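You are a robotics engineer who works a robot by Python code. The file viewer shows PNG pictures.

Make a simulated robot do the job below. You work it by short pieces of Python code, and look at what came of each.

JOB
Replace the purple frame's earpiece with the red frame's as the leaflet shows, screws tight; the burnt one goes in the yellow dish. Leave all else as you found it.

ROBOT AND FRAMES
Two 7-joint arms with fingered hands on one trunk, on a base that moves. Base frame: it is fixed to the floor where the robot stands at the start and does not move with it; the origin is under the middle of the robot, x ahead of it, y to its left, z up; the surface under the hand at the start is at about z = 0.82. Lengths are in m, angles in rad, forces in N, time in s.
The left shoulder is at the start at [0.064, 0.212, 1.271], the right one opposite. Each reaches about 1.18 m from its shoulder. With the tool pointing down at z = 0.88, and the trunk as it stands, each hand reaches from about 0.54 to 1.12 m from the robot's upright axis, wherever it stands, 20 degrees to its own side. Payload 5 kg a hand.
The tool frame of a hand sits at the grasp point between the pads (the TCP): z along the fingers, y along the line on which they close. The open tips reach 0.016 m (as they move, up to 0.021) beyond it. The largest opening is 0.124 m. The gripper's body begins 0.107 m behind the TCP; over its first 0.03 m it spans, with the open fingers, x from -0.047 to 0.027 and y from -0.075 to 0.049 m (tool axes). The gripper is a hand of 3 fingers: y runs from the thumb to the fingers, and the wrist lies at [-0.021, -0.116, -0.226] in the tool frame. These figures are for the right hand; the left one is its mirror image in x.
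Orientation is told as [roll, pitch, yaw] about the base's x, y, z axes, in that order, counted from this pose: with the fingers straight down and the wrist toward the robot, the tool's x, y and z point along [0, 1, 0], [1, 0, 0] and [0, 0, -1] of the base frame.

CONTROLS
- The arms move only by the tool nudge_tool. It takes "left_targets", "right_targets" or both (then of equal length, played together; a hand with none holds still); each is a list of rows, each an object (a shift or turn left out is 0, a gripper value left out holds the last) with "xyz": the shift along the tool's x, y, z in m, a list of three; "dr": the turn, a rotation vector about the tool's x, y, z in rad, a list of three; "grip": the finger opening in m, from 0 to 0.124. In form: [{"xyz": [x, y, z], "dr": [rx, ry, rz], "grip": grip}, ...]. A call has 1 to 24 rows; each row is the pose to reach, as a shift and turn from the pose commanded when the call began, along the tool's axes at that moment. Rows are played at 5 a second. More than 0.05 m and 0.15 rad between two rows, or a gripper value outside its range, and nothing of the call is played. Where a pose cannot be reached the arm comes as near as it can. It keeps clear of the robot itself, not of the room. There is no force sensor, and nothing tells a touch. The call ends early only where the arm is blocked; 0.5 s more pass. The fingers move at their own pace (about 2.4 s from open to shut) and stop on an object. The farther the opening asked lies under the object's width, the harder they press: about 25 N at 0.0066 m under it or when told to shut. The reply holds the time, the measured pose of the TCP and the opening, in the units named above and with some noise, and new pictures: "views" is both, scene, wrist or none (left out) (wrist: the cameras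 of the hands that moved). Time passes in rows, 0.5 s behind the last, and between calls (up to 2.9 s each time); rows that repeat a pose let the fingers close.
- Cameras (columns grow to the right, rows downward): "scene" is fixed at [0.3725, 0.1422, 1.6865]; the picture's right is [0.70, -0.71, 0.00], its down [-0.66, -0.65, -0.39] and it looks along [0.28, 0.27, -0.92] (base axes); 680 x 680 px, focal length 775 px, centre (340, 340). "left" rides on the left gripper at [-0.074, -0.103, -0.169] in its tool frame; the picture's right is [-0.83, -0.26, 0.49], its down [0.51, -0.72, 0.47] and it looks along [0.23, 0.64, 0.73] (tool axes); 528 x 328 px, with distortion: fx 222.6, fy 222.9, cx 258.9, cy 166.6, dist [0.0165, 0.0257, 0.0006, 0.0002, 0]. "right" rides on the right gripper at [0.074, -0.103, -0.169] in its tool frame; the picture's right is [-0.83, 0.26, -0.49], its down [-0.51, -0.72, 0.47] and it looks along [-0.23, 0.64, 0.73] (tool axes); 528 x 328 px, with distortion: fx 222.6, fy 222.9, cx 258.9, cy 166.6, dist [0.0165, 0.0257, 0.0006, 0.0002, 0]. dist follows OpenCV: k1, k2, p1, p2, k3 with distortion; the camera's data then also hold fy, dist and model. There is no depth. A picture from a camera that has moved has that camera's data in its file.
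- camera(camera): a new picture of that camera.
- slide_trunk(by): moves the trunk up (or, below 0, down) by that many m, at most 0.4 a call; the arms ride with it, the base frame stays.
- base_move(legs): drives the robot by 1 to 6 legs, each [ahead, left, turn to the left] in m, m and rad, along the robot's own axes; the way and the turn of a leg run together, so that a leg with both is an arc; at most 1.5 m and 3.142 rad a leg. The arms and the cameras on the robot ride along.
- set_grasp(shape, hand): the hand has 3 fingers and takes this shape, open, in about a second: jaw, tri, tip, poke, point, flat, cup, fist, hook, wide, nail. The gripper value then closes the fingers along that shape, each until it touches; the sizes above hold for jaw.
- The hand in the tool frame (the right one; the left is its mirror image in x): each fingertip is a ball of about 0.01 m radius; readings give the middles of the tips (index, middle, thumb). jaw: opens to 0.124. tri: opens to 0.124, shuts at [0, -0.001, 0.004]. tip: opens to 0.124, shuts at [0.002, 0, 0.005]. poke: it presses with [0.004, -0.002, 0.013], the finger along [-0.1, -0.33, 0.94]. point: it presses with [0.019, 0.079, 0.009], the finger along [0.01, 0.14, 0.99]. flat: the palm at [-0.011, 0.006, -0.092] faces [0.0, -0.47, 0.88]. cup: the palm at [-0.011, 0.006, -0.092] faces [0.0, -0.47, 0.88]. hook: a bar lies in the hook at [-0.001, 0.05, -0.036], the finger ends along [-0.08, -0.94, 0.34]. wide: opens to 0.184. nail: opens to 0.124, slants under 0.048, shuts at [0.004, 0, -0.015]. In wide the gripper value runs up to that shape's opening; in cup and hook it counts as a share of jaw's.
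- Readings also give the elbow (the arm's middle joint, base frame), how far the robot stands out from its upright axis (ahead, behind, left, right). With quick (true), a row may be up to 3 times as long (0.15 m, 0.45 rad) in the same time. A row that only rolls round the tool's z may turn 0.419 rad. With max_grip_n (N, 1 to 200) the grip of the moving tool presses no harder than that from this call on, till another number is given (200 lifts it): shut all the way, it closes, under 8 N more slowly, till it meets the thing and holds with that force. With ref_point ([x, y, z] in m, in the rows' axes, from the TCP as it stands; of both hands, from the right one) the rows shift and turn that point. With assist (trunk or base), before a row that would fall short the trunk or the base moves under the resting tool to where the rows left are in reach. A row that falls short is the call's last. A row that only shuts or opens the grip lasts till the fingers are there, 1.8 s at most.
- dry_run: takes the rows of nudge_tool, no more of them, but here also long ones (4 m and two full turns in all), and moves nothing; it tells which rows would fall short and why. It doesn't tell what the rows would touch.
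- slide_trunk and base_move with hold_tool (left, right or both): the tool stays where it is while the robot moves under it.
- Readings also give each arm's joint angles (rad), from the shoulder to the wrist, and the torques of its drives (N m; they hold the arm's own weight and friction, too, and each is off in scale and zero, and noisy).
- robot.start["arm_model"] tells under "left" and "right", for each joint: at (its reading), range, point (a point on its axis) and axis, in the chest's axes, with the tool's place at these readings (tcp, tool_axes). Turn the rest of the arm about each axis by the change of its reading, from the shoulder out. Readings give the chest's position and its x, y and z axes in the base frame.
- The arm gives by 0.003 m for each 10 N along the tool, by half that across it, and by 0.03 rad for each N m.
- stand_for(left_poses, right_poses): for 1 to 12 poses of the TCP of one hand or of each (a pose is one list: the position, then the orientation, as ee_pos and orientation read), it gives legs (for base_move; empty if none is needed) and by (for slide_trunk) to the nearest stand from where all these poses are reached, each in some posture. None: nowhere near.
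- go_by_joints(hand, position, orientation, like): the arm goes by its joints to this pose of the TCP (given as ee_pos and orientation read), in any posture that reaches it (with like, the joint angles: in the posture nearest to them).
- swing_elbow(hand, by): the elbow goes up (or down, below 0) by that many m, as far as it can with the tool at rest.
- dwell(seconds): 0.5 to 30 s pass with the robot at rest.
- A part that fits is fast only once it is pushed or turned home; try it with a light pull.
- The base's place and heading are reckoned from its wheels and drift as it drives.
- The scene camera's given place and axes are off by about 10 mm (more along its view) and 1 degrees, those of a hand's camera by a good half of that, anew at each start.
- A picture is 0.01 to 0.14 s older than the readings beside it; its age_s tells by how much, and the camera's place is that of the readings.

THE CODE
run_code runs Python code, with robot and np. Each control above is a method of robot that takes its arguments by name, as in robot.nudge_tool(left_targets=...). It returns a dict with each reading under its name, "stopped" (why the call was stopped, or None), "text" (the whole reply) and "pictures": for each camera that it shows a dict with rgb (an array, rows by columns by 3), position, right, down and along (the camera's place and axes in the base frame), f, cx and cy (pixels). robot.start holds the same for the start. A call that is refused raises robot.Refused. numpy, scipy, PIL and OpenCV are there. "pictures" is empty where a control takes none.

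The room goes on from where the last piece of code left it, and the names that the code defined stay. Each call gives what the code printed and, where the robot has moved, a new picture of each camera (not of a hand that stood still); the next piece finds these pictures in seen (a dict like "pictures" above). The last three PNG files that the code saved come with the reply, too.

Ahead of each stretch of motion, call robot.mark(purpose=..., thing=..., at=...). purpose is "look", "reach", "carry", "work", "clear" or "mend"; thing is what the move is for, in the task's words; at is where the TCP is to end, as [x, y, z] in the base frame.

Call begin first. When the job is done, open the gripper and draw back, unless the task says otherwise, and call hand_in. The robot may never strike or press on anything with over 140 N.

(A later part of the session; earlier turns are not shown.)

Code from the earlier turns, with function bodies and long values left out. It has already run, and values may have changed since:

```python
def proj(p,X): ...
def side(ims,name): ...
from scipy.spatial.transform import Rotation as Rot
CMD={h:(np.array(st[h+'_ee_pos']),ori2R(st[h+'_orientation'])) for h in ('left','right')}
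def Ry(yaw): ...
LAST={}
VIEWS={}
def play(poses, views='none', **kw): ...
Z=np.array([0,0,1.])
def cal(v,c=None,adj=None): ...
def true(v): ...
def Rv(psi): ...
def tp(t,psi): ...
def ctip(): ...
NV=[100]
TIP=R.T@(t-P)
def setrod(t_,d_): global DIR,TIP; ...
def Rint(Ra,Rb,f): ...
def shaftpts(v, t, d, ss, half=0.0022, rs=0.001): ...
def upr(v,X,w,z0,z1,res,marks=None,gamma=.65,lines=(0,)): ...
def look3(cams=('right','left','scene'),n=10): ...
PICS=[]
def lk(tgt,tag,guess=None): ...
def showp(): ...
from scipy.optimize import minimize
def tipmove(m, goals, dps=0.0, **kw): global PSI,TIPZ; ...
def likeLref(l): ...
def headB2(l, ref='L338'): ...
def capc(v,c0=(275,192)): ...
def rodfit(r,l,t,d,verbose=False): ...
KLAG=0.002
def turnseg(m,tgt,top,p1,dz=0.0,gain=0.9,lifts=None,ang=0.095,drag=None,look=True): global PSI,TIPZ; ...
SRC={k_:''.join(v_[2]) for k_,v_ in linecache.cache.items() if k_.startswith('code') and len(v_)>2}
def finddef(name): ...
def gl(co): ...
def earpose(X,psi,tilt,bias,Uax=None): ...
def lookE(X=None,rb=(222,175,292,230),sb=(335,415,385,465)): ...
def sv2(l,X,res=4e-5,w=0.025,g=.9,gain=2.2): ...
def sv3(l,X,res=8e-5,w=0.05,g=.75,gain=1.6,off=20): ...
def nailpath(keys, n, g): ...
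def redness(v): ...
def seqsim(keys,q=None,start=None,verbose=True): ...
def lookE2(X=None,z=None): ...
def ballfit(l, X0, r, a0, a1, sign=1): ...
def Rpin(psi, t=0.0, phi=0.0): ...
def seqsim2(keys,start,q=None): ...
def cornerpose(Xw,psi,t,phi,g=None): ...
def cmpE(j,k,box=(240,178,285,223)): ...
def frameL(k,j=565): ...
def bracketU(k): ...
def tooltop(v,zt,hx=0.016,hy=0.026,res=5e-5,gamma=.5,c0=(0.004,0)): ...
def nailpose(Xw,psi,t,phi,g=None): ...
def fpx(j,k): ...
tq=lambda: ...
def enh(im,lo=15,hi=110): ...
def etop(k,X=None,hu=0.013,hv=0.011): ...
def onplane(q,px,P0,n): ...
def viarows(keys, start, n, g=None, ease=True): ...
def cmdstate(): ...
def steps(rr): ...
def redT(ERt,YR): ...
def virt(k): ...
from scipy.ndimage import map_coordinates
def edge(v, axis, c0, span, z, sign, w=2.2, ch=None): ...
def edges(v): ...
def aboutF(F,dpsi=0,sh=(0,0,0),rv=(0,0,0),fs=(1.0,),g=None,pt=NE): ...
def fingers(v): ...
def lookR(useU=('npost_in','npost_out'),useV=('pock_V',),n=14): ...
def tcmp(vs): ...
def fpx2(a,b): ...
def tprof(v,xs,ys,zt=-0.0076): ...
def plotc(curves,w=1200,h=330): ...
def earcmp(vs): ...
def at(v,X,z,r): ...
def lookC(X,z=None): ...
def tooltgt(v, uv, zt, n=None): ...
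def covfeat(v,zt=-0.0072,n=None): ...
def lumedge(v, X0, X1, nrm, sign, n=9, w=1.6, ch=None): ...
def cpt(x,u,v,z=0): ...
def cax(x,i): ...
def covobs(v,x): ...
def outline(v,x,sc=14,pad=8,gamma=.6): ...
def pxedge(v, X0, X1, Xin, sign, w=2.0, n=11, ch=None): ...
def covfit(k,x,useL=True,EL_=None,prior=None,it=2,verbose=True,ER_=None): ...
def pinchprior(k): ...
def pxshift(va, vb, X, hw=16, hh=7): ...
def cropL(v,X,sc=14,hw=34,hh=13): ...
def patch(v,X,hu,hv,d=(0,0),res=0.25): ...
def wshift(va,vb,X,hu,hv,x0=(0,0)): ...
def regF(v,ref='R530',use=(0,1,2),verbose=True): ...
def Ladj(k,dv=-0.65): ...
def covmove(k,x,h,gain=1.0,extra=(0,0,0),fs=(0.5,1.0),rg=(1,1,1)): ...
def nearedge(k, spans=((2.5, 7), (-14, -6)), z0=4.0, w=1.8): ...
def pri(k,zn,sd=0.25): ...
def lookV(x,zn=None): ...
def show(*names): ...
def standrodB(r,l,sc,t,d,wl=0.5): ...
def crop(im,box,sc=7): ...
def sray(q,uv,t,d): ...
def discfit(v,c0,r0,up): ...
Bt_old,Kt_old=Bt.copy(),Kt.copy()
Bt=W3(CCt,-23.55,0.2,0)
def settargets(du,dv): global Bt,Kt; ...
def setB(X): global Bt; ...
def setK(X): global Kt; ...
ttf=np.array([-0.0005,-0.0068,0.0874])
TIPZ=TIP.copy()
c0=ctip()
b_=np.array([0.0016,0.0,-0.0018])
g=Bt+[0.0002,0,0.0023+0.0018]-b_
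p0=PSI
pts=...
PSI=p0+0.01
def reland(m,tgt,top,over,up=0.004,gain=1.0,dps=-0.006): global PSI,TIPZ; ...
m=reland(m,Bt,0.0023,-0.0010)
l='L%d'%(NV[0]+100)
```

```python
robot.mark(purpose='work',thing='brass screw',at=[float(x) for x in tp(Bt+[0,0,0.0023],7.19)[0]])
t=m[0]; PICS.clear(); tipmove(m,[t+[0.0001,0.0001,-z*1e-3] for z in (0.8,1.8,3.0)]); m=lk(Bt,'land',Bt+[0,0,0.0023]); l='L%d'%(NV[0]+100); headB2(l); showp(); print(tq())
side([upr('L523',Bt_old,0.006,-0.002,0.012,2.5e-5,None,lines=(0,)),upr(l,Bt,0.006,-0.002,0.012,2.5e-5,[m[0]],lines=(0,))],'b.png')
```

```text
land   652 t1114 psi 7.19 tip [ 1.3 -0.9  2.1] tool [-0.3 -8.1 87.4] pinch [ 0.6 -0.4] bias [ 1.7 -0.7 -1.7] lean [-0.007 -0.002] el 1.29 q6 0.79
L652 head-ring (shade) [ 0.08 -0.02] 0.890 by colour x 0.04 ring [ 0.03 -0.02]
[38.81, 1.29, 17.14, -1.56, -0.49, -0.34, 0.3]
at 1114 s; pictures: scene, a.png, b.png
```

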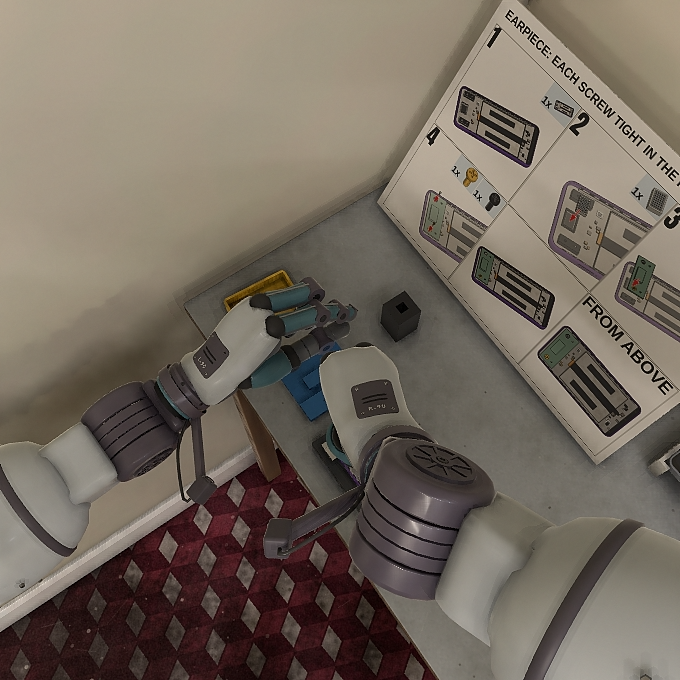

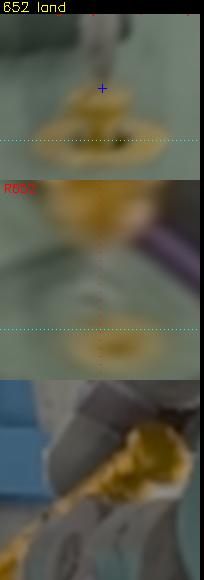

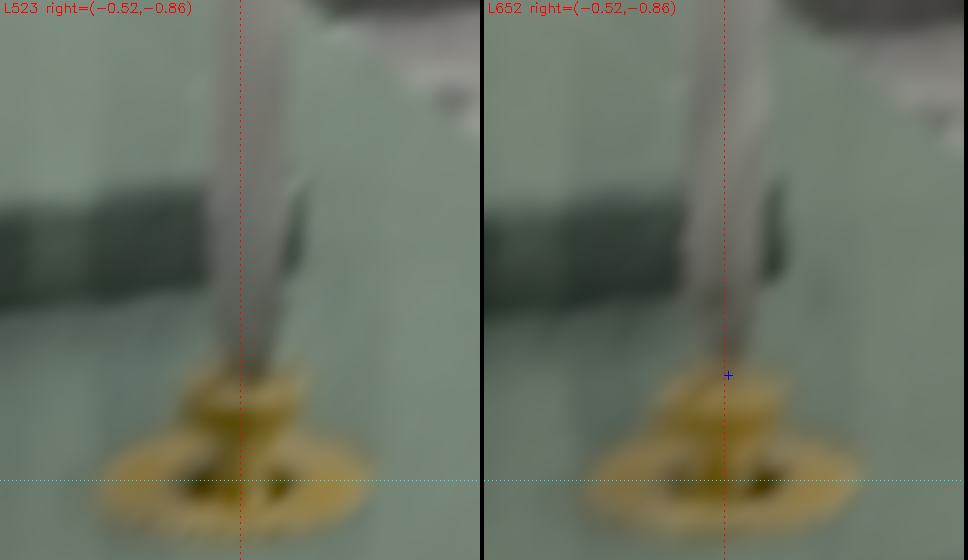

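```python
robot.mark(purpose='mend',thing='brass screw',at=[float(x) for x in tp(Bt+[0,0,0.0023],7.19)[0]])
t=m[0]; e=Bt-t; e[2]=0; PICS.clear(); tipmove(m,[t+[0,0,0.0035],t+e+[0,0,0.0045],t+e+[0,0,0.0025],t+e+[0,0,0.001]]); m=lk(Bt,'hover',Bt+[0,0,0.003]); l='L%d'%(NV[0]+100); headB2(l); showp(); print(tq())
side([upr('L523',Bt_old,0.006,-0.002,0.012,2.5e-5,None,lines=(0,)),upr(l,Bt,0.006,-0.002,0.012,2.5e-5,[m[0]],lines=(0,))],'b.png')
```

```text
hover  653 t1115 psi 7.19 tip [-1.7  0.3  2.5] tool [ 0.2 -8.5 87.6] pinch [ 1.  -1.1] bias [ 0.6 -0.4 -2.1] lean [-0.006 -0.002] el 1.29 q6 0.80
L653 head-ring (shade) [0.09 0.  ] 0.834 by colour x -0.03 ring [0.06 0.02]
[39.87, 1.71, 18.81, -1.23, -0.53, -0.39, 0.2]
at 1115 s; pictures: scene, a.png, b.png
```

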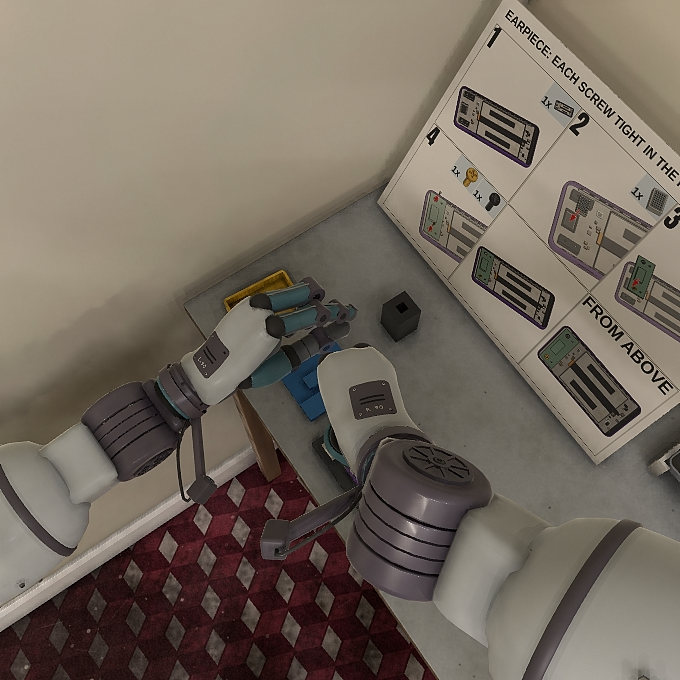

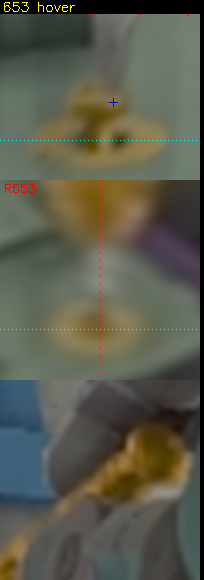

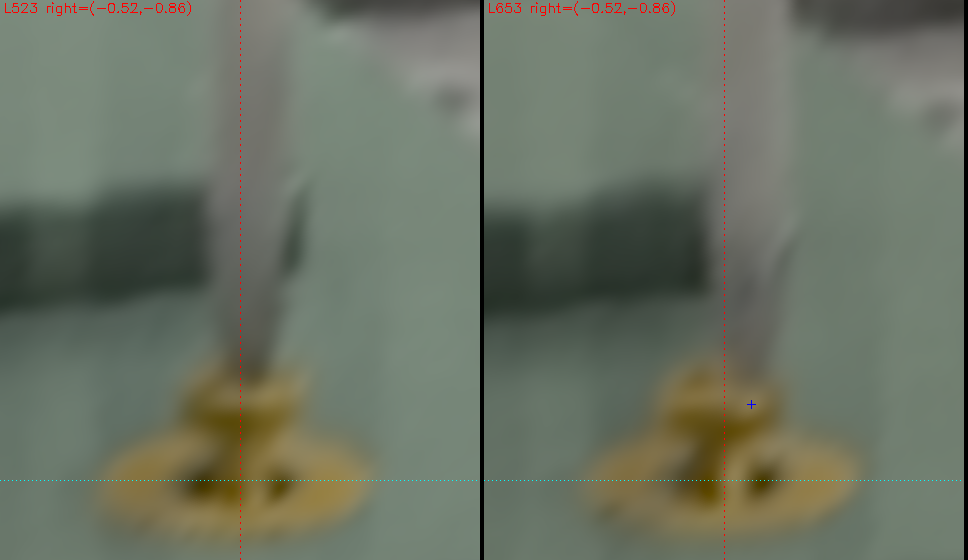

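```python
robot.mark(purpose='work',thing='brass screw',at=[float(x) for x in tp(Bt+[0,0,0.0023],7.19)[0]])
t=m[0]; e=np.array([0.0008,-0.0002,0]); PICS.clear(); tipmove(m,[t+e+[0,0,0.0003],t+e+[0,0,-0.0004],t+e+[0,0,-0.0016]]); m=lk(Bt,'land',Bt+[0,0,0.0023]); l='L%d'%(NV[0]+100); headB2(l); showp(); print(tq())
side([upr('L523',Bt_old,0.006,-0.002,0.012,2.5e-5,None,lines=(0,)),upr(l,Bt,0.006,-0.002,0.012,2.5e-5,[m[0]],lines=(0,))],'b.png')
```

```text
land   654 t1116 psi 7.19 tip [-1.2  0.3  2.4] tool [ 0.5 -8.7 87.5] pinch [ 0.7 -0.7] bias [ 0.6 -0.2 -0.6] lean [-0.016 -0.002] el 1.29 q6 0.80
L654 head-ring (shade) [0.18 0.02] 0.891 by colour x -0.05 ring [0.09 0.03]
[40.27, 0.73, 18.07, -1.43, -0.44, -0.22, 0.28]
at 1116 s; pictures: scene, a.png, b.png
```

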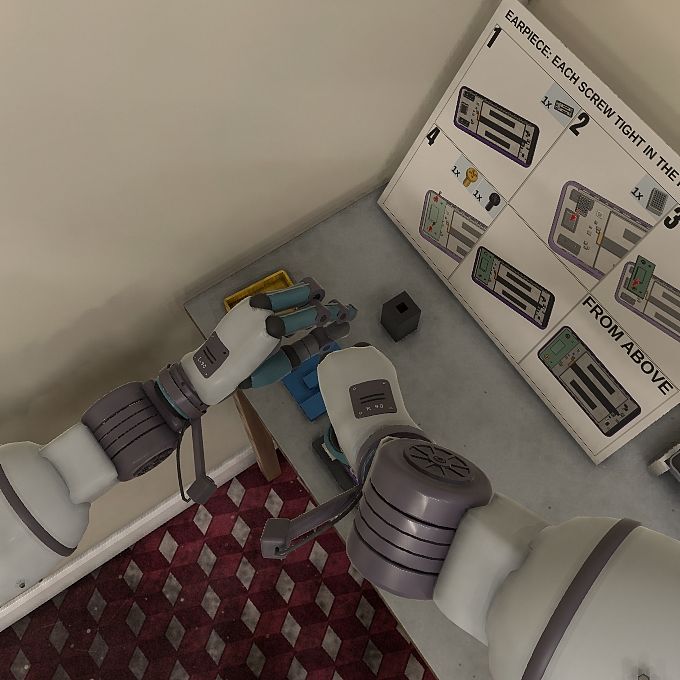

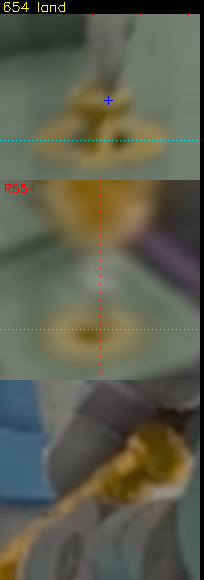

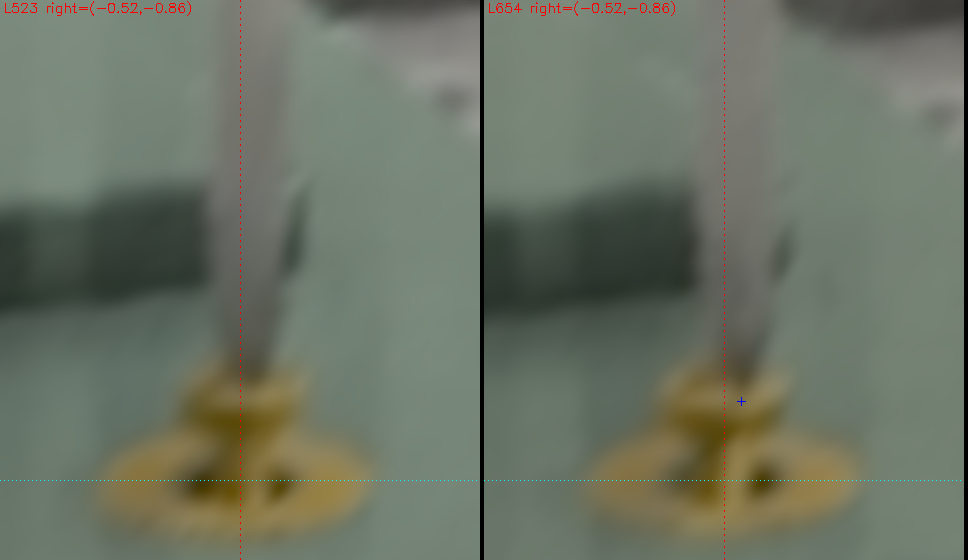

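```python
PICS.clear(); GP=np.array([0.0008,-0.0008,0.004]); GP2=GP.copy()
m=turnseg(m,Bt,0.0023,5.45,-0.0006,gain=0.3); l='L%d'%(NV[0]+100); headB2(l); showp(); print(tq(),LAST['right_fingertips'])
side([upr('L523',Bt_old,0.006,-0.002,0.012,2.5e-5,None,lines=(0,)),upr(l,Bt,0.006,-0.002,0.012,2.5e-5,[m[0]],lines=(0,))],'b.png')
```

```text
turn   655 t1120 psi 5.45 tip [0.4 1.7 2.1] tool [ 0.3 -7.3 89. ] pinch [0.2 0.2] bias [2.4 1.  1. ] lean [0.008 0.015] el 1.23 q6 2.01
L655 head-ring (shade) [ 0.19 -0.04] 0.800 by colour x 0.05 ring [-0.03 -0.04]
[37.2, -1.25, 17.17, -0.48, -0.5, 0.9, 0.28] [[0.0021, 0.0103, 0.0049], [-0.013, -0.0025, -0.0708], [0.0, -0.0132, 0.0034]]
at 1120 s; pictures: scene, right, a.png, b.png
```

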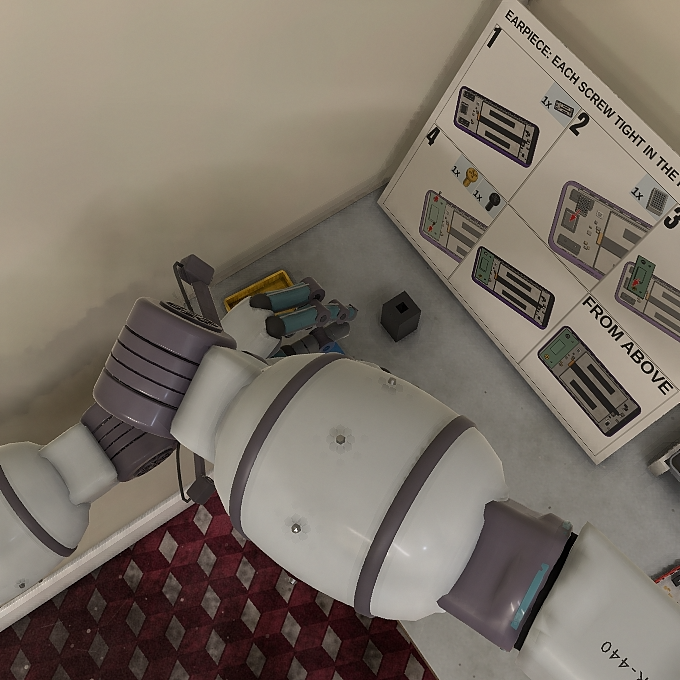

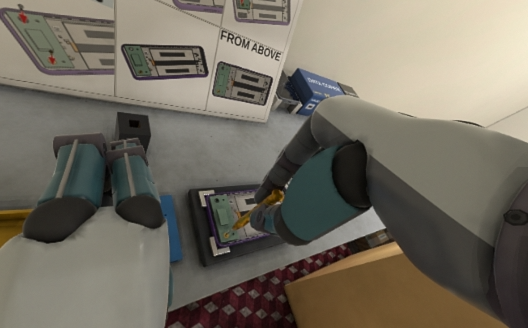

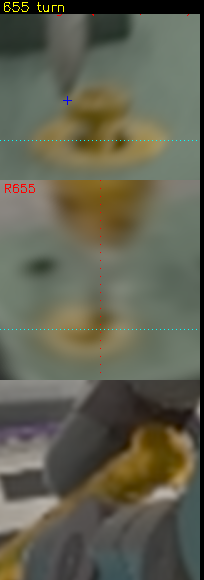

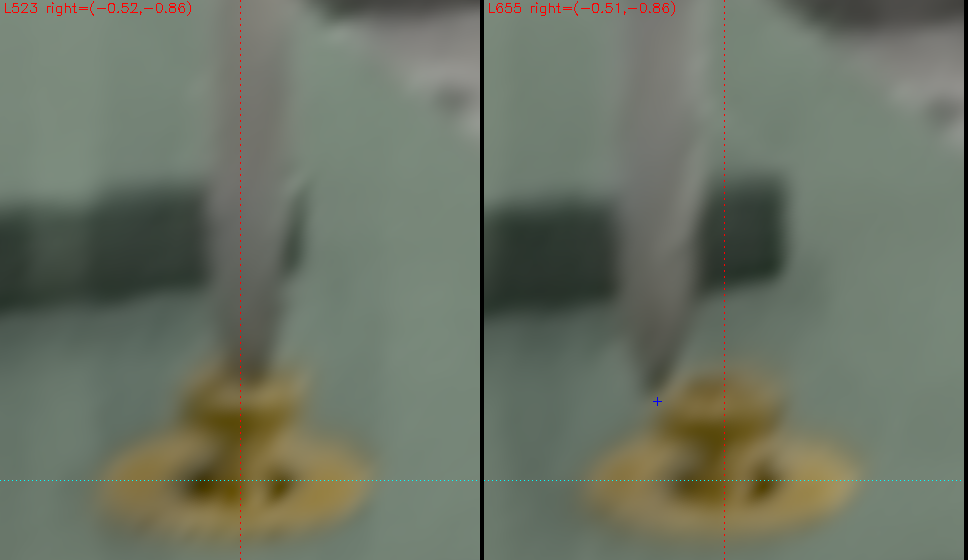

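```python
TF=np.array([0.0002,-0.0082,0.0876]); setrod(TF,TF-np.array([0.0008,-0.0007,0.004])); TIPZ=TIP.copy()
BL=[]
def lk2(tgt,tag,guess=None):
    m=lk(tgt,tag,guess); t,d,tt,dt=m; k=NV[0]+100; cam=np.array([0.074,-0.103,-0.169]); ttn=cam+(tt-cam)*(TF[2]-cam[2])/(tt[2]-cam[2])
    b=t-CMD['right'][0]-CMD['right'][1]@TF; BL.append((k,tag,PSI,b.copy(),ttn,t-tgt)); print('       lumped',np.round(b*1e3,1),'tool norm',np.round(ttn[:2]*1e3,1),'cap',np.round(capc('R%d'%k)[:2],1),'tq',tq()[0],tq()[2]); return m
BT={7.3:(1.2,-0.6),5.45:(3.1,0.4),4.5:(3.1,0.6),3.4:(2.0,0.4),1.85:(0.7,0.0)}
def Bof(p):
    ks_=sorted(BT); return np.array([np.interp(p,ks_,[BT[k_][i] for k_ in ks_]) for i in(0,1)])*1e-3
def seg(tgt,p1,zc,bump=0.0,lifts=None,ang=0.095,nb=3,ease=(2.5,2.5)):
    # turn to p1; the commanded tip runs to tgt - offset table, at the commanded height zc over the cover
    global PSI,TIPZ
    p0=PSI; c0=CMD['right'][0]+CMD['right'][1]@TF; nl_=0 if lifts is None else len(lifts); N=min(24,int(np.ceil(abs(p1-p0)/ang+1.5))); i=np.arange(1,N+1); w=np.minimum(1,np.minimum(i/ease[0],(N+1-i)/ease[1])); f=np.cumsum(w)/w.sum(); L=np.r_[np.zeros(N-nl_),lifts if nl_ else []]
    om=(p1-p0)*(w+np.r_[w[1:],0])/2/w.sum()/0.2; om[-1]=0; rows=[]; G=lambda p:np.r_[tgt[:2]-Bof(p),tgt[2]+zc]; e0=c0-G(p0)
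    for j,x,l_,o_ in zip(i,f,L,om):
        p=p0+(p1-p0)*x; Rr=Rv(p); c=G(p)+e0*max(0,1-j/nb)+[0,0,l_+bump*np.interp(j,[0,1,nb,nb+2],[0,1,1,0])]-KLAG*o_*Ry(p)[:,0]; rows.append((c-Rr@TF,Rr,None))
    r=play({'right':rows}); PSI=p1; TIPZ=TF.copy(); return r
c0=CMD['right'][0]+CMD['right'][1]@TF; print(np.round((c0-Bt)*1e3,1),np.round(Rot.from_matrix(Rv(PSI)@CMD['right'][1].T).as_rotvec(),3))
PICS.clear(); seg(Bt,4.5,c0[2]-Bt[2],bump=0.0015); m=lk2(Bt,'turn',Bt+[0,0,0.0023]); l='L%d'%(NV[0]+100); headB2(l); showp()
side([upr('L654',Bt,0.006,-0.002,0.012,2.5e-5,None,lines=(0,)),upr(l,Bt,0.006,-0.002,0.012,2.5e-5,[m[0]],lines=(0,))],'b.png')
```

```text
[-2.8  1.4  2.4] [-0.006  0.002 -0.   ]
turn   656 t1123 psi 4.50 tip [-1.5 -1.6  0.1] tool [-1.9 -7.2 88.9] pinch [-0.2  0.1] bias [ 3.9 -0.3 -1. ] lean [-0.016  0.002] el 1.27 q6 2.01
       lumped [ 1.6 -1.  -2.3] tool norm [-1.5 -7.7] cap [275.7 195.6] tq 39.92 14.87
L656 head-ring (shade) [0.05 0.12] 0.418 by colour x 0.25 ring [ 0.02 -0.02]
at 1123 s; pictures: scene, right, a.png, b.png
```

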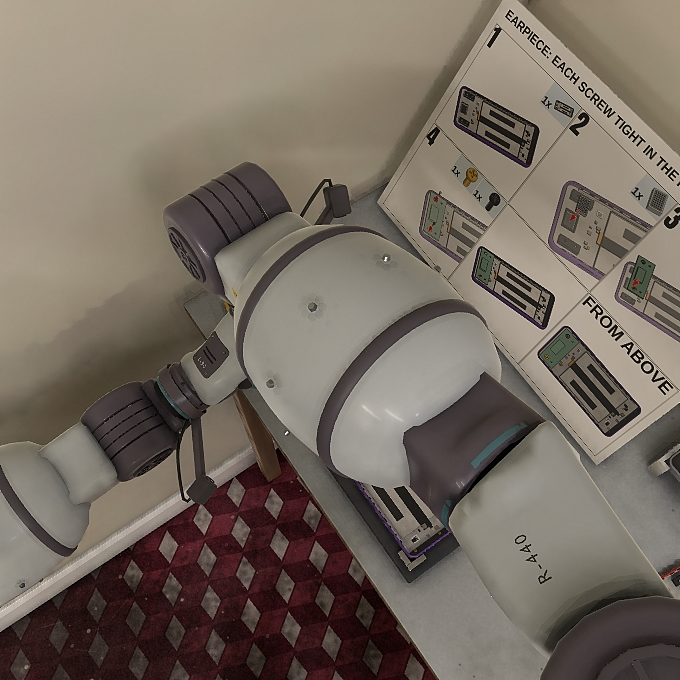

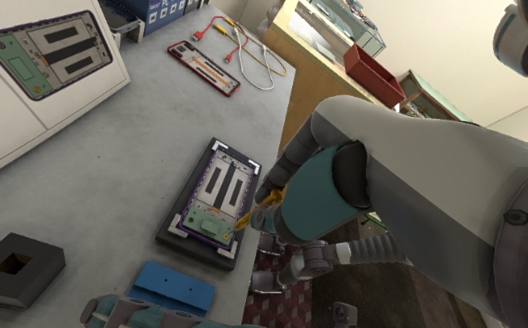

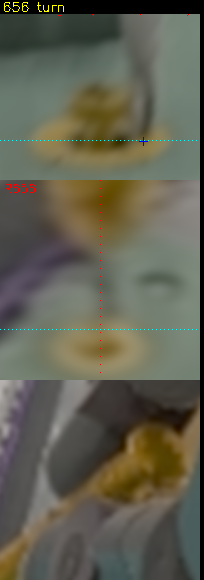

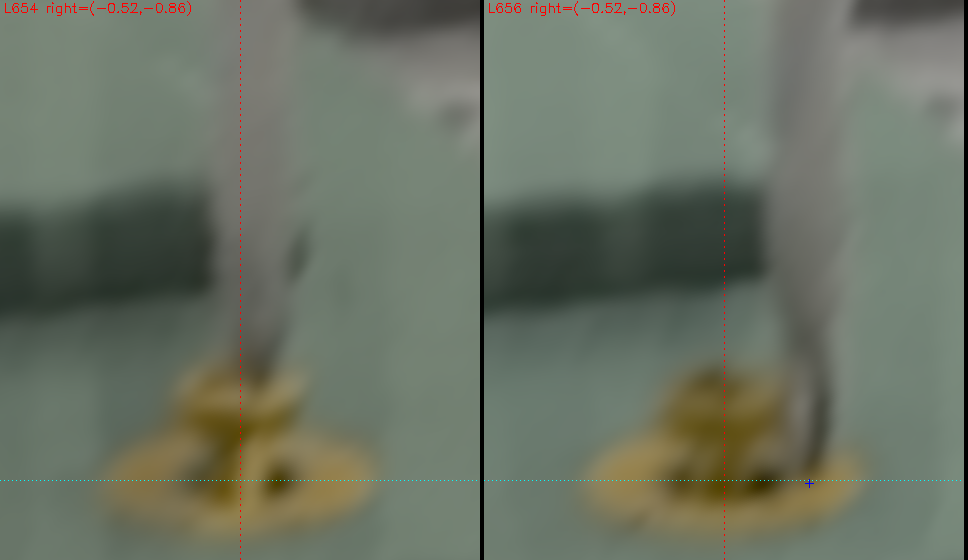

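```python
ims=[]
for k_ in (469,470,471,474,475,476,477,478,481,523,654,655):
    tg=Bt_old if k_<600 else Bt; im=upr('L%d'%k_,tg,0.0045,-0.0015,0.008,3.3e-5,None,lines=(0,)); ims.append(im)
    r_,l_='R%d'%k_,'L%d'%k_; P,R=true(r_)
    try:
        t_=tg+[0,0,0.0023]; G_=P+R@np.array([0.002,-0.001,0.004]); t,d=rodfit(r_,l_,t_,(t_-G_)/np.linalg.norm(t_-G_)); print(k_,'psi %.2f'%(VIEWS[r_]['log']['right_orientation'][2]%(2*np.pi)),np.round((t-tg)*1e3,1),np.round(R.T@(t-P)*1e3,1),np.round(d[:2],3),VIEWS[r_]['log']['right_joint torques'][:3])
    except Exception as e: print(k_,e)
side([np.vstack([ims[i],ims[i+6]]) for i in range(6)],'a.png')
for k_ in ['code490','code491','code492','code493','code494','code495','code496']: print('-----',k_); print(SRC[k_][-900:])
```

```text
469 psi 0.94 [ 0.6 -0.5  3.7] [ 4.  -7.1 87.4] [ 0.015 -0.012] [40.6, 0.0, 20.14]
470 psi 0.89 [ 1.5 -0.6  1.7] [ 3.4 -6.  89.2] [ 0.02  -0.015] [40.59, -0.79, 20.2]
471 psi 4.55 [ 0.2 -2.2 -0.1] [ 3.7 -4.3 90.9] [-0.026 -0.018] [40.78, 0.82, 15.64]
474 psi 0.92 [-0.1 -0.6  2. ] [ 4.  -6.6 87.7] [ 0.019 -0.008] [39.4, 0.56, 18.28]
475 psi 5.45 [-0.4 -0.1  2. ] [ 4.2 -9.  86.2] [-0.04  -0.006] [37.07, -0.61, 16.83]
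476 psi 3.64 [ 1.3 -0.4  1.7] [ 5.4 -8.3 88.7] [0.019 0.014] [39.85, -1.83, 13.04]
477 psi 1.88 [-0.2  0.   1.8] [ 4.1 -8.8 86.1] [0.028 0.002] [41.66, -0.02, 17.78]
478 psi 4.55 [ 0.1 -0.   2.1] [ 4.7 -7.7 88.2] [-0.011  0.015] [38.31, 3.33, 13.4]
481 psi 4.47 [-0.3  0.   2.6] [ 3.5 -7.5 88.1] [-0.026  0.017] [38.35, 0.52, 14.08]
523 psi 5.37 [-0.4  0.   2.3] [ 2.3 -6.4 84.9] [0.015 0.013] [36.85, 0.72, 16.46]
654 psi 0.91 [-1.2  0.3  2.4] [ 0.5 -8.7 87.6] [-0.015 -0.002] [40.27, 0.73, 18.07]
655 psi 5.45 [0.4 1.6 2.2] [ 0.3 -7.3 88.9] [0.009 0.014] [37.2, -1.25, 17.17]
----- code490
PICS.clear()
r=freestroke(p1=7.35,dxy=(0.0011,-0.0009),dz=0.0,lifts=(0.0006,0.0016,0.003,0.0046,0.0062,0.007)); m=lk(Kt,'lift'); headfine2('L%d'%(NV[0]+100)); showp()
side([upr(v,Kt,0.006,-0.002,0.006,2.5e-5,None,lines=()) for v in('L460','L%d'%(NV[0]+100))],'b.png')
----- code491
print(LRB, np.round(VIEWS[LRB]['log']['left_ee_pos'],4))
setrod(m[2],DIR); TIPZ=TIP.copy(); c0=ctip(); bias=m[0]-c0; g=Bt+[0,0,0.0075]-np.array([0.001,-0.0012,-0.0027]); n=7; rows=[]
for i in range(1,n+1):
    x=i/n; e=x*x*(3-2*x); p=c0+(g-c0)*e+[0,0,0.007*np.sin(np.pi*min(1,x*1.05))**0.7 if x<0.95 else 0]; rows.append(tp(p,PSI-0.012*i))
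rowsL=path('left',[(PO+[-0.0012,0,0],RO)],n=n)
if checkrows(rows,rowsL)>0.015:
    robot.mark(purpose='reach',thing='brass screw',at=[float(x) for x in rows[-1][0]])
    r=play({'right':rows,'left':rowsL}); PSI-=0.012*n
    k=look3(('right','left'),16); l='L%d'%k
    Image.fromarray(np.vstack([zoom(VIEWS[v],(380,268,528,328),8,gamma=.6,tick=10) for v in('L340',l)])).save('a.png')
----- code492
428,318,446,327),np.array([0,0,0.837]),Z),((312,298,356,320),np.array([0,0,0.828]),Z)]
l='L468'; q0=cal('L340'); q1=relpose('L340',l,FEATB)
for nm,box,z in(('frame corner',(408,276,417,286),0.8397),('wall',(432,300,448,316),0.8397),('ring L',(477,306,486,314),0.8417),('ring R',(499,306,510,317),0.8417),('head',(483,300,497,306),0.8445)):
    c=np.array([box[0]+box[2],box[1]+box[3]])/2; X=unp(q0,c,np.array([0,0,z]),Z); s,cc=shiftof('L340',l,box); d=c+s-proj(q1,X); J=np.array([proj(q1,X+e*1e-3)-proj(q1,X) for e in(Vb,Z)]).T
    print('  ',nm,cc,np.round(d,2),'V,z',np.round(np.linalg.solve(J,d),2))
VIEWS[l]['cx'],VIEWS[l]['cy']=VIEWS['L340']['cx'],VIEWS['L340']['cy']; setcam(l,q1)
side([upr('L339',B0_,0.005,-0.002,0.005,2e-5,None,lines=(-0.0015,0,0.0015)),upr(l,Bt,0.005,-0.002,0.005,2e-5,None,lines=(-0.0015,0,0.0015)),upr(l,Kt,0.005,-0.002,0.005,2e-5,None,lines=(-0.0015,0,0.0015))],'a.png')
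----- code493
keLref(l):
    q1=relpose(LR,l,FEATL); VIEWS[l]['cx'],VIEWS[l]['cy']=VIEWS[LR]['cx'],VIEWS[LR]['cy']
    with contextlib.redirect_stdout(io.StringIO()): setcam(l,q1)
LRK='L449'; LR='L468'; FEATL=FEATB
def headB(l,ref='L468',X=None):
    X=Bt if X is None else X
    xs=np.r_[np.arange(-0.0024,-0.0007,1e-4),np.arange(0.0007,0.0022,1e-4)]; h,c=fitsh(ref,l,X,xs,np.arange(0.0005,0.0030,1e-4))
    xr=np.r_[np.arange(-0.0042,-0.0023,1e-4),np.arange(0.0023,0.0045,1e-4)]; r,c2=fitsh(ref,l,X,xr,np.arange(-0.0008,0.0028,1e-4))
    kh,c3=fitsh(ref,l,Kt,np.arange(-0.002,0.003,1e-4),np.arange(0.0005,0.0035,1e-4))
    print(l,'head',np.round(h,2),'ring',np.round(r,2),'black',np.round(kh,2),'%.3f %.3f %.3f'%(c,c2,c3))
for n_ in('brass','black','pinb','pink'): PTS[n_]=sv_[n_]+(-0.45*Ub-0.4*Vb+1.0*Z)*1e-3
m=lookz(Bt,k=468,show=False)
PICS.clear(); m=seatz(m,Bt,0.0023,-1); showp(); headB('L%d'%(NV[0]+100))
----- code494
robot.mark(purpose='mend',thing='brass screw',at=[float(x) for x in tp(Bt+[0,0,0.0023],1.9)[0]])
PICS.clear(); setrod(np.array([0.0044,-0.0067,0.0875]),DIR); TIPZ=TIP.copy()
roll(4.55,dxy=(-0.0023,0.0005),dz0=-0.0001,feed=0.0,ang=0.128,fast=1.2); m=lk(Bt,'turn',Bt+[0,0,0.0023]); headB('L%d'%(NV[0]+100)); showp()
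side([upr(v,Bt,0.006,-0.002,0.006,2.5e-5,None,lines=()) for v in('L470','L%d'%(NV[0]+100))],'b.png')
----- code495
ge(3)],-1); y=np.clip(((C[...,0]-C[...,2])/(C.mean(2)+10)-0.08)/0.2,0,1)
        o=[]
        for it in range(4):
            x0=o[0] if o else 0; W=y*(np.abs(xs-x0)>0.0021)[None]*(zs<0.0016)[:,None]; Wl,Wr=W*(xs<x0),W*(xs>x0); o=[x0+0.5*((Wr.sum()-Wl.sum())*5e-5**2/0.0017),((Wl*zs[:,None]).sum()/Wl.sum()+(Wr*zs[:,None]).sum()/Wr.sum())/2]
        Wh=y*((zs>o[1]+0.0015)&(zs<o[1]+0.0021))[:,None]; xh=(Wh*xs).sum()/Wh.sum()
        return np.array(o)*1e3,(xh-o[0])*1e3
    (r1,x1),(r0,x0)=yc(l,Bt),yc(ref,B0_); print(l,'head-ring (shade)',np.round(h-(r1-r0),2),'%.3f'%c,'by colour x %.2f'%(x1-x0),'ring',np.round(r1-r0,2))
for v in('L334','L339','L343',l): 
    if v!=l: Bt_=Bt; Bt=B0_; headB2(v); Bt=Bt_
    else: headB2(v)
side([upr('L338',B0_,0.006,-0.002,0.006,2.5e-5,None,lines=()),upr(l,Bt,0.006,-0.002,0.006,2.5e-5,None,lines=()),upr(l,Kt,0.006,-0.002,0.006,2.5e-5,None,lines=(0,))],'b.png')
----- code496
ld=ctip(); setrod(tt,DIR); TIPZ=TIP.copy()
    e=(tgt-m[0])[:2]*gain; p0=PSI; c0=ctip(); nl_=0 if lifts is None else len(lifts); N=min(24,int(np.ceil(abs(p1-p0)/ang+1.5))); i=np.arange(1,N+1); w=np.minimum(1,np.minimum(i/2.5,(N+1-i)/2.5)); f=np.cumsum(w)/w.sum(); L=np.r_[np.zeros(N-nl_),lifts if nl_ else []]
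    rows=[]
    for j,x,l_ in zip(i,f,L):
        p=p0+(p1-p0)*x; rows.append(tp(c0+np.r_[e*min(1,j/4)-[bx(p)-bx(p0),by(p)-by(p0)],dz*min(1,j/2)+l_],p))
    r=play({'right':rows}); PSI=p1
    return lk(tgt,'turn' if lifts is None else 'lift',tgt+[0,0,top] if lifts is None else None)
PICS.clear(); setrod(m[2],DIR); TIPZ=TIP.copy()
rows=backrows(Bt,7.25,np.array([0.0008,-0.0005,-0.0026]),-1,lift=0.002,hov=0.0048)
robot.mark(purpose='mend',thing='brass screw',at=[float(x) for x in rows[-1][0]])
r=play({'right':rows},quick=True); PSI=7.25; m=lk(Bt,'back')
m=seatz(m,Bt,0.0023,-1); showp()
at 1123 s; pictures: a.png
```

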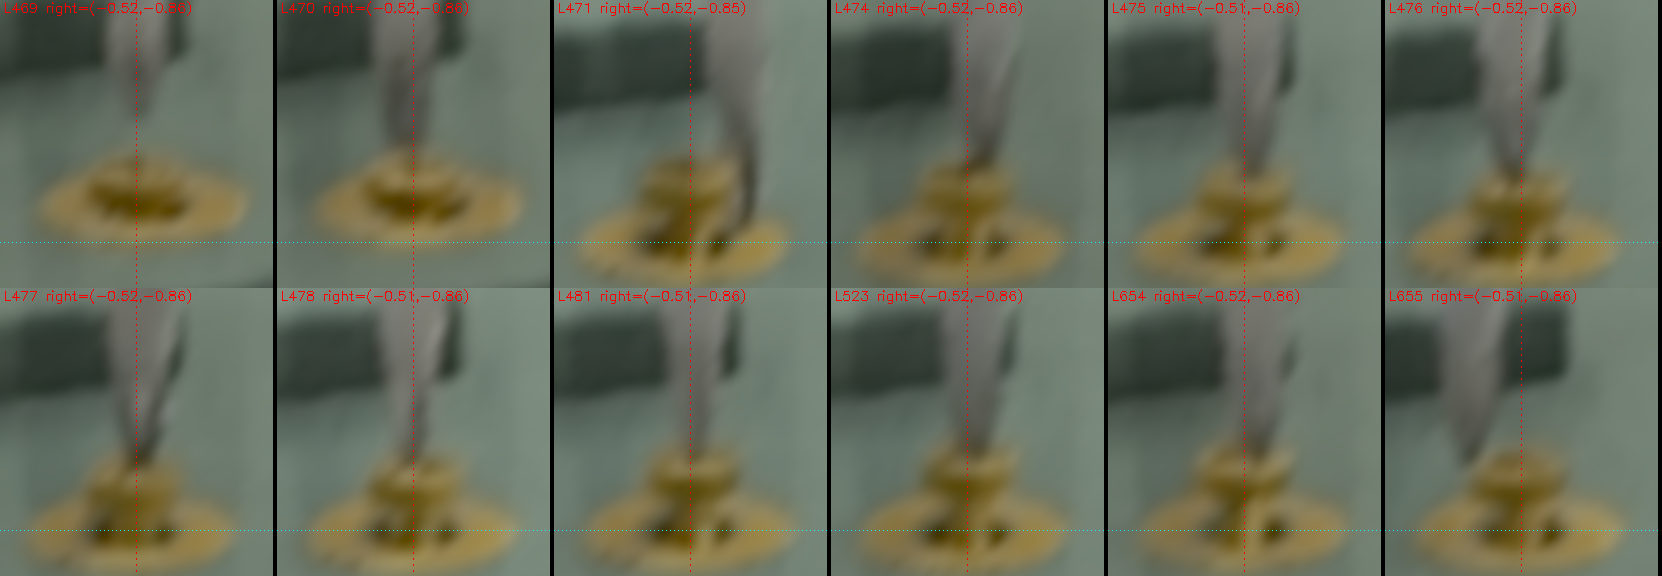

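```python
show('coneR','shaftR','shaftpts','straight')
def ringacross(r,tgt,t,d,col='brass'):
    # offset (mm) of the ring's middle from the plane through camera and rod, at the ring; + is to the picture's right of the rod
    q=cal(r); n=np.cross(tgt-q['position'],Z); n/=np.linalg.norm(n); f=np.cross(Z,n); a=np.arange(-6.5,6.51,0.1); b=np.arange(-3.5,1.01,0.25); A,B=np.meshgrid(a,b,indexing='ij'); uv=proj(q,tgt+1e-3*(A[...,None]*n+B[...,None]*f))
    C=np.stack([map_coordinates(VIEWS[r]['fl'][...,c],[uv[...,1],uv[...,0]],order=3) for c in range(3)],-1)
    pr=((C[...,0]-C[...,1])/C.mean(2)).mean(1) if col=='brass' else -np.log(C.mean(2)).mean(1)
    s=minimize(lambda c:((np.interp(c[0]+np.arange(0,4.6,0.1),a,pr)-np.interp(c[0]-np.arange(0,4.6,0.1),a,pr))**2).sum()/pr.var(),[0.0],method='Nelder-Mead',options=dict(initial_simplex=[[-0.4],[0.4]],xatol=0.005)); c=s.x[0]
    pn=np.cross(t-q['position'],d); pn/=np.linalg.norm(pn); pn*=np.sign(pn@n); off=((t-(tgt+1e-3*c*n+[0,0,(t-tgt)[2]]))@pn)/(pn@n)*1e3
    return round(c,2),round(off,2),np.round(n[:2],2)
for k_ in (474,475,477,478,481,523,647,648,650,651,652,653,654,655,656):
    tg=Bt_old if k_<600 else Bt; r_,l_='R%d'%k_,'L%d'%k_; P,R=true(r_); t_=tg+[0,0,0.0023+0.004*(k_==647)]; G_=P+R@np.array([0.002,-0.001,0.004]); t,d=rodfit(r_,l_,t_,(t_-G_)/np.linalg.norm(t_-G_))
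    print(k_,np.round((t-tg)*1e3,1),'ring off, tip off',ringacross(r_,tg,t,d))
```

```text
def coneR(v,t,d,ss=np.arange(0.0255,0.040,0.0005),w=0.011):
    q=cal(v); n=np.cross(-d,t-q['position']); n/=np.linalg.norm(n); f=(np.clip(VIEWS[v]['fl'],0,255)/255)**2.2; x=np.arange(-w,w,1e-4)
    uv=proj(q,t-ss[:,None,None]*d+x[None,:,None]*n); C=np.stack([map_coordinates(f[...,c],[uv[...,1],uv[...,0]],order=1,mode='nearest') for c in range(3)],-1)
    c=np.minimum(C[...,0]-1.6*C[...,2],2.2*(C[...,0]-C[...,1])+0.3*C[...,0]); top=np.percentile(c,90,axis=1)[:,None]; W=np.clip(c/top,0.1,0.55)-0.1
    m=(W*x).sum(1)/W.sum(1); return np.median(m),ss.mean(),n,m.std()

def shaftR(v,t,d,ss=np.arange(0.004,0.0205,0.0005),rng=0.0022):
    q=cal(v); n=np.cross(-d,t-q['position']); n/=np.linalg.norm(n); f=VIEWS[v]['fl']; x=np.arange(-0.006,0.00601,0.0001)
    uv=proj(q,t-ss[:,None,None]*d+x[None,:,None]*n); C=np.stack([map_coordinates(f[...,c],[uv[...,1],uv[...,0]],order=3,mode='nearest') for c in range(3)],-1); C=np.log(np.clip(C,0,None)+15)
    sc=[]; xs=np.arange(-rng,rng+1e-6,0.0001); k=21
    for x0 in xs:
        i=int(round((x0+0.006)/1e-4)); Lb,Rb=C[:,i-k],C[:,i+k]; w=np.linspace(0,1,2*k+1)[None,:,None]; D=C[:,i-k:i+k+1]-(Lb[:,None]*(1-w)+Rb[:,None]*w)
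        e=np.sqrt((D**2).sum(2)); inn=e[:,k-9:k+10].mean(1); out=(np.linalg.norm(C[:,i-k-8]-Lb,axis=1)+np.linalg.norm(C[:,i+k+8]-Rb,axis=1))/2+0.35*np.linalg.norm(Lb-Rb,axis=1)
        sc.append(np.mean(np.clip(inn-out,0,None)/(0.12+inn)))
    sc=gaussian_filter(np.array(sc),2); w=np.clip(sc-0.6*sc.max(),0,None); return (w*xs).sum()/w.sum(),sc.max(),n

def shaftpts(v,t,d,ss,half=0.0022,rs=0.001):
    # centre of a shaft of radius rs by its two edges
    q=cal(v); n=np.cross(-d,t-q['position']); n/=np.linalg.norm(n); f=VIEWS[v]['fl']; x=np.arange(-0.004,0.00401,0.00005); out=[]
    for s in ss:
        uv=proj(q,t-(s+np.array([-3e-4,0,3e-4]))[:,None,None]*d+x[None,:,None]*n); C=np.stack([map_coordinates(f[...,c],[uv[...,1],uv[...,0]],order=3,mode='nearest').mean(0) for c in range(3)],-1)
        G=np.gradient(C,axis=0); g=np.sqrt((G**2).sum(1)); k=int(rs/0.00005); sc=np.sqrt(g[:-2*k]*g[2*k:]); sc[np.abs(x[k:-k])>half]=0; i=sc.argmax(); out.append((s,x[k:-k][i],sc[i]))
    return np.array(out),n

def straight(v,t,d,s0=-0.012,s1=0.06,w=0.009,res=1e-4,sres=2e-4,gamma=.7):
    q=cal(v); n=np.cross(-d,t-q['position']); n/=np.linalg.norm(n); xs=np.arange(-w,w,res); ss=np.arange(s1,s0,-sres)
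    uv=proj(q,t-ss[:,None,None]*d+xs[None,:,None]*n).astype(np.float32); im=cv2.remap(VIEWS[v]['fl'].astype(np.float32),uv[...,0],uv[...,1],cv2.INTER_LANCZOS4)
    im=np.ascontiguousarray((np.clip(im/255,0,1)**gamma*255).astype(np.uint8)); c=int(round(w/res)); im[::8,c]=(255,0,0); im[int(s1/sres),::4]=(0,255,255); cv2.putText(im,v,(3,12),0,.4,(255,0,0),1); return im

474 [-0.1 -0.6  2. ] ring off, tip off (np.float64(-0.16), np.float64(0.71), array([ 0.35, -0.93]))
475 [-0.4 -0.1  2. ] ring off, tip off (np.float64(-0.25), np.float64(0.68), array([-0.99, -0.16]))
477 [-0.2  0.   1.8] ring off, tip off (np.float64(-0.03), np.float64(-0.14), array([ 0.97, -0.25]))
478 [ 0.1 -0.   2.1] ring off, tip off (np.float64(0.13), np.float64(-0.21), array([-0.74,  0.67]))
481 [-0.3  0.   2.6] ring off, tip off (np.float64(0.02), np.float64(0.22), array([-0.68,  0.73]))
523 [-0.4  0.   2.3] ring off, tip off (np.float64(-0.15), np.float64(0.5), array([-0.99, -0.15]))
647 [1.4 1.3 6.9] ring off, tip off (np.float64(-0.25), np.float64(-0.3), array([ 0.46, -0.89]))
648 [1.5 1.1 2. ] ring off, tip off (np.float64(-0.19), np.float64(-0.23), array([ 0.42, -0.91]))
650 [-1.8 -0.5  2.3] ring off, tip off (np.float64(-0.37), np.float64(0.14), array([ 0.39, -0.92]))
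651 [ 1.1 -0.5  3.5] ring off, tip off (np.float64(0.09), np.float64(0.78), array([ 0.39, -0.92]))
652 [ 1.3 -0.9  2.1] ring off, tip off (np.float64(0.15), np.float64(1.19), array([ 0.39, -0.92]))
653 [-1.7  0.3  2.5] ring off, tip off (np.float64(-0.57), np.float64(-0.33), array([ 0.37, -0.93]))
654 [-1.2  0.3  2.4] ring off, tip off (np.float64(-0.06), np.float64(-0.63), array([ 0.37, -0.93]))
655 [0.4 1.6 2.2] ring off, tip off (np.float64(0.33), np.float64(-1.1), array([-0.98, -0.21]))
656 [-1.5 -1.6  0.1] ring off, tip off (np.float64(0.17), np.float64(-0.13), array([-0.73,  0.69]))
at 1123 s; pictures: none, as the robot has not moved
```

```python
def hovmove(m,tgt,top,hh=0.0012,gain=0.8):
    t=m[0]; e=(tgt-t)*gain; e[2]=0; h=t[2]-tgt[2]-top; b=(t-CMD['right'][0]-CMD['right'][1]@TF)[2]
    load=max(0,b+0.0024); zf=hh-h+load
    if h<0.0006: G=[t+[0,0,zf+0.0012],t+e+[0,0,zf+0.002],t+e+[0,0,zf]]
    else: G=[t+e+[0,0,min(0,hh-h)*0.5],t+e+[0,0,min(0,hh-h)]]
    tipmove(m,G); return lk2(tgt,'hover',tgt+[0,0,top+hh])
robot.mark(purpose='mend',thing='brass screw',at=[float(x) for x in tp(Bt+[0,0,0.0023],4.5)[0]])
PICS.clear(); m=hovmove(m,Bt,0.0023,0.0014); print(ringacross('R%d'%(NV[0]+100),Bt,m[0],m[1])); headB2('L%d'%(NV[0]+100)); showp()
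```

```text
hover  657 t1124 psi 4.50 tip [0.5 0.9 4.5] tool [-0.9 -7.9 88.6] pinch [-0.2 -0.2] bias [ 3.6  0.3 -0.7] lean [-0.004  0.005] el 1.27 q6 2.02
       lumped [ 2.5  0.2 -1.6] tool norm [-0.6 -8.3] cap [276.1 195.7] tq 41.7 16.02
(np.float64(0.12), np.float64(0.09), array([-0.73,  0.68]))
L657 head-ring (shade) [0.09 0.06] 0.903 by colour x -0.01 ring [-0.1 -0. ]
at 1124 s; pictures: scene, right, a.png
```

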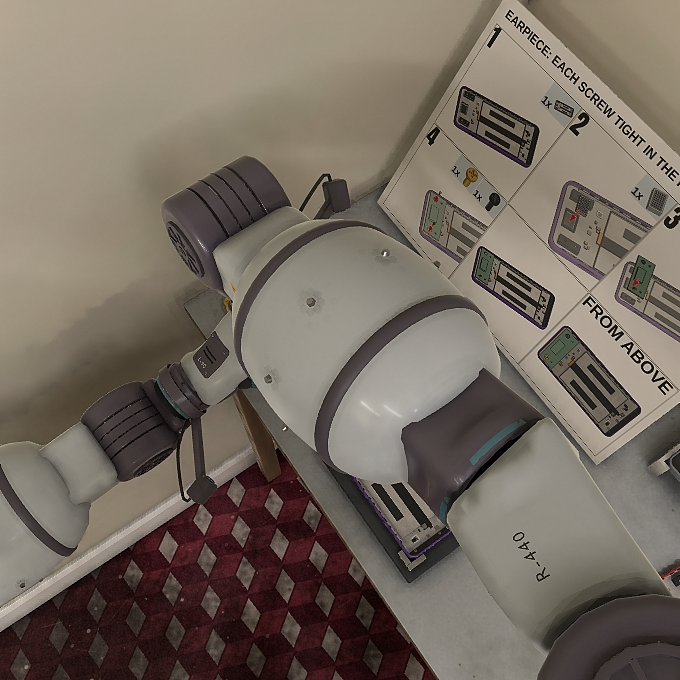

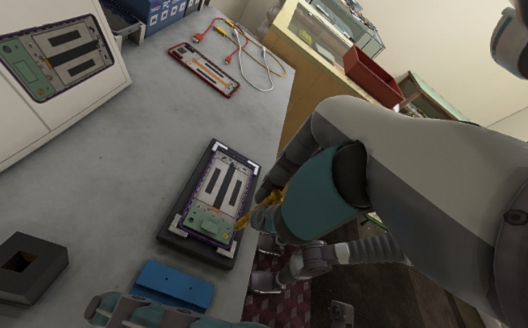

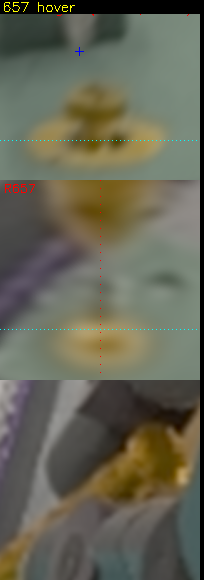

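```python
PICS.clear(); m=hovmove(m,Bt,0.0023,0.0007,gain=0.65); print(ringacross('R%d'%(NV[0]+100),Bt,m[0],m[1]))
def press(m,tgt,top,over=0.0022,gain=0.5):
    t=m[0]; e=(tgt-t)*gain; e[2]=0; h=t[2]-tgt[2]-top
    tipmove(m,[t+e+[0,0,-max(0,h-0.0003)],t+e+[0,0,-h-over*0.45],t+e+[0,0,-h-over]]); return lk2(tgt,'press',tgt+[0,0,top])
if np.linalg.norm((m[0]-Bt)[:2])<0.00065:
    robot.mark(purpose='work',thing='brass screw',at=[float(x) for x in tp(Bt+[0,0,0.0023],1.9)[0]])
    m=press(m,Bt,0.0023); print(ringacross('R%d'%(NV[0]+100),Bt,m[0],m[1])); headB2('L%d'%(NV[0]+100))
showp()
```

```text
hover  658 t1125 psi 4.50 tip [ 0.1 -0.1  3.6] tool [-0.9 -7.8 88.5] pinch [-0.3 -0.1] bias [ 3.6 -0.  -0.1] lean [-0.003  0.005] el 1.27 q6 2.01
       lumped [ 2.4 -0.2 -1. ] tool norm [-0.7 -8.2] cap [276.2 195.8] tq 40.72 14.0
(np.float64(0.13), np.float64(-0.31), array([-0.73,  0.68]))
press  659 t1126 psi 4.50 tip [-0.3 -0.6  2. ] tool [-1.1 -7.9 87.4] pinch [ 0.1 -0.2] bias [ 3.5 -0.7  0.7] lean [-0.009  0.006] el 1.27 q6 2.01
       lumped [ 2.1 -0.7  0.9] tool norm [-1.2 -7.8] cap [275.7 195.4] tq 37.3 13.62
(np.float64(-0.01), np.float64(-0.19), array([-0.73,  0.68]))
L659 head-ring (shade) [ 0.27 -0.06] 0.811 by colour x 0.02 ring [-0.03 -0.05]
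at 1126 s; pictures: scene, a.png
```

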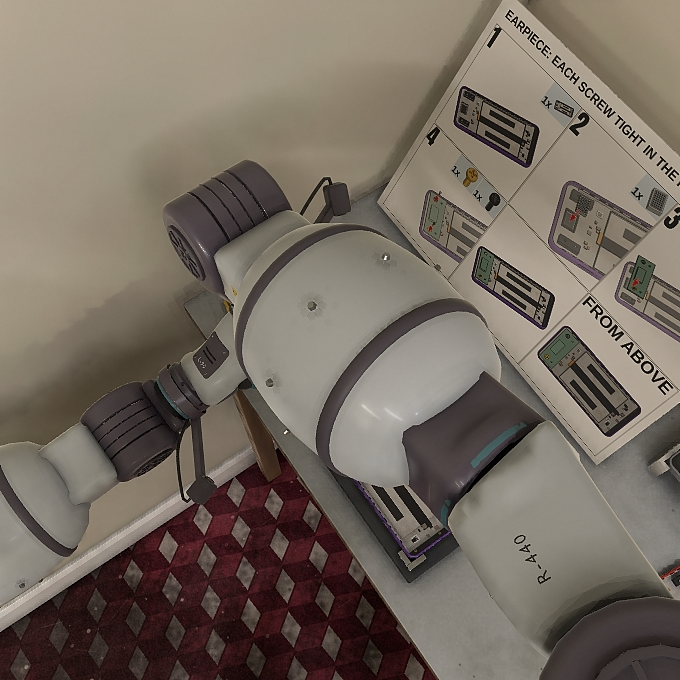

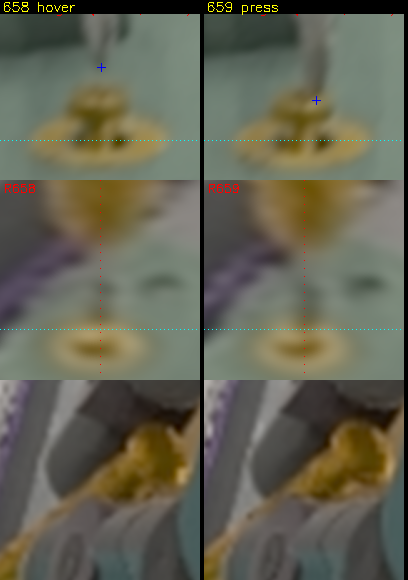

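```python
def setTF(xy):
    global TF,TIPZ
    TF=np.array([xy[0]*1e-3,xy[1]*1e-3,0.0876]); setrod(TF,TF-GP); TIPZ=TF.copy()
GP=np.array([0.0003,-0.0006,0.004]); GP2=GP.copy(); setTF((-0.7,-8.1))
BT={7.3:(1.2,-0.55),5.45:(2.7,0.0),4.5:(3.2,-0.4),1.85:(0.85,-0.4)}
def latL(tgt,k=None):
    # the bit's sideways place in the left picture alone
    if k is None: k=look3(('right','left'),8)
    l='L%d'%k; likeLref(l); t=tgt+[0,0,0.0023]; S,n=shaftpts(l,t,-Z,np.arange(0.004,0.012,0.001),half=0.003); c=np.polyfit(S[:,0],S[:,1],1); n_=np.cross(Z,tgt-cal(l)['position']); sg=-np.sign(n@n_)
    PICS.append(np.pad(upr(l,tgt,0.005,-0.002,0.007,5e-5,None,lines=(0,))[:,:200],((0,400),(0,0),(0,0)))); off=sg*np.median(S[:,1])*1e3; print('lat    %d psi %.2f right %.2f'%(k,PSI,off),'cap',np.round(capc('R%d'%k)[:2],1),'tq',tq()[0],tq()[2]); return off,l
c0=CMD['right'][0]+CMD['right'][1]@TF; zc=c0[2]-Bt[2]; print(np.round((c0-Bt)*1e3,1))
PICS.clear(); seg(Bt,3.2,zc+0.0003); off,l=latL(Bt); headB2(l)
if abs(off)<0.9:
    seg(Bt,1.88,zc+0.0008); m=lk2(Bt,'turn',Bt+[0,0,0.0022]); headB2('L%d'%(NV[0]+100))
showp()
```

```text
[-3.2  0.2  1.1]
lat    660 psi 3.20 right 0.73 cap [274.5 194.7] tq 41.09 14.61
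L660 head-ring (shade) [ 0.1  -0.26] 0.893 by colour x -0.02 ring [-0.01 -0.06]
turn   661 t1132 psi 1.88 tip [-0.5  0.8  1.9] tool [-1.  -6.4 86.6] pinch [ 0.3 -0.4] bias [ 0.5 -1.3 -1.1] lean [-0.008  0.016] el 1.24 q6 0.76
       lumped [ 0.3  0.4 -0. ] tool norm [-1.3 -6. ] cap [275.5 195.7] tq 39.77 17.24
L661 head-ring (shade) [-0.02 -0.3 ] 0.846 by colour x 0.08 ring [-0.06 -0.03]
at 1133 s; pictures: scene, right, a.png
```

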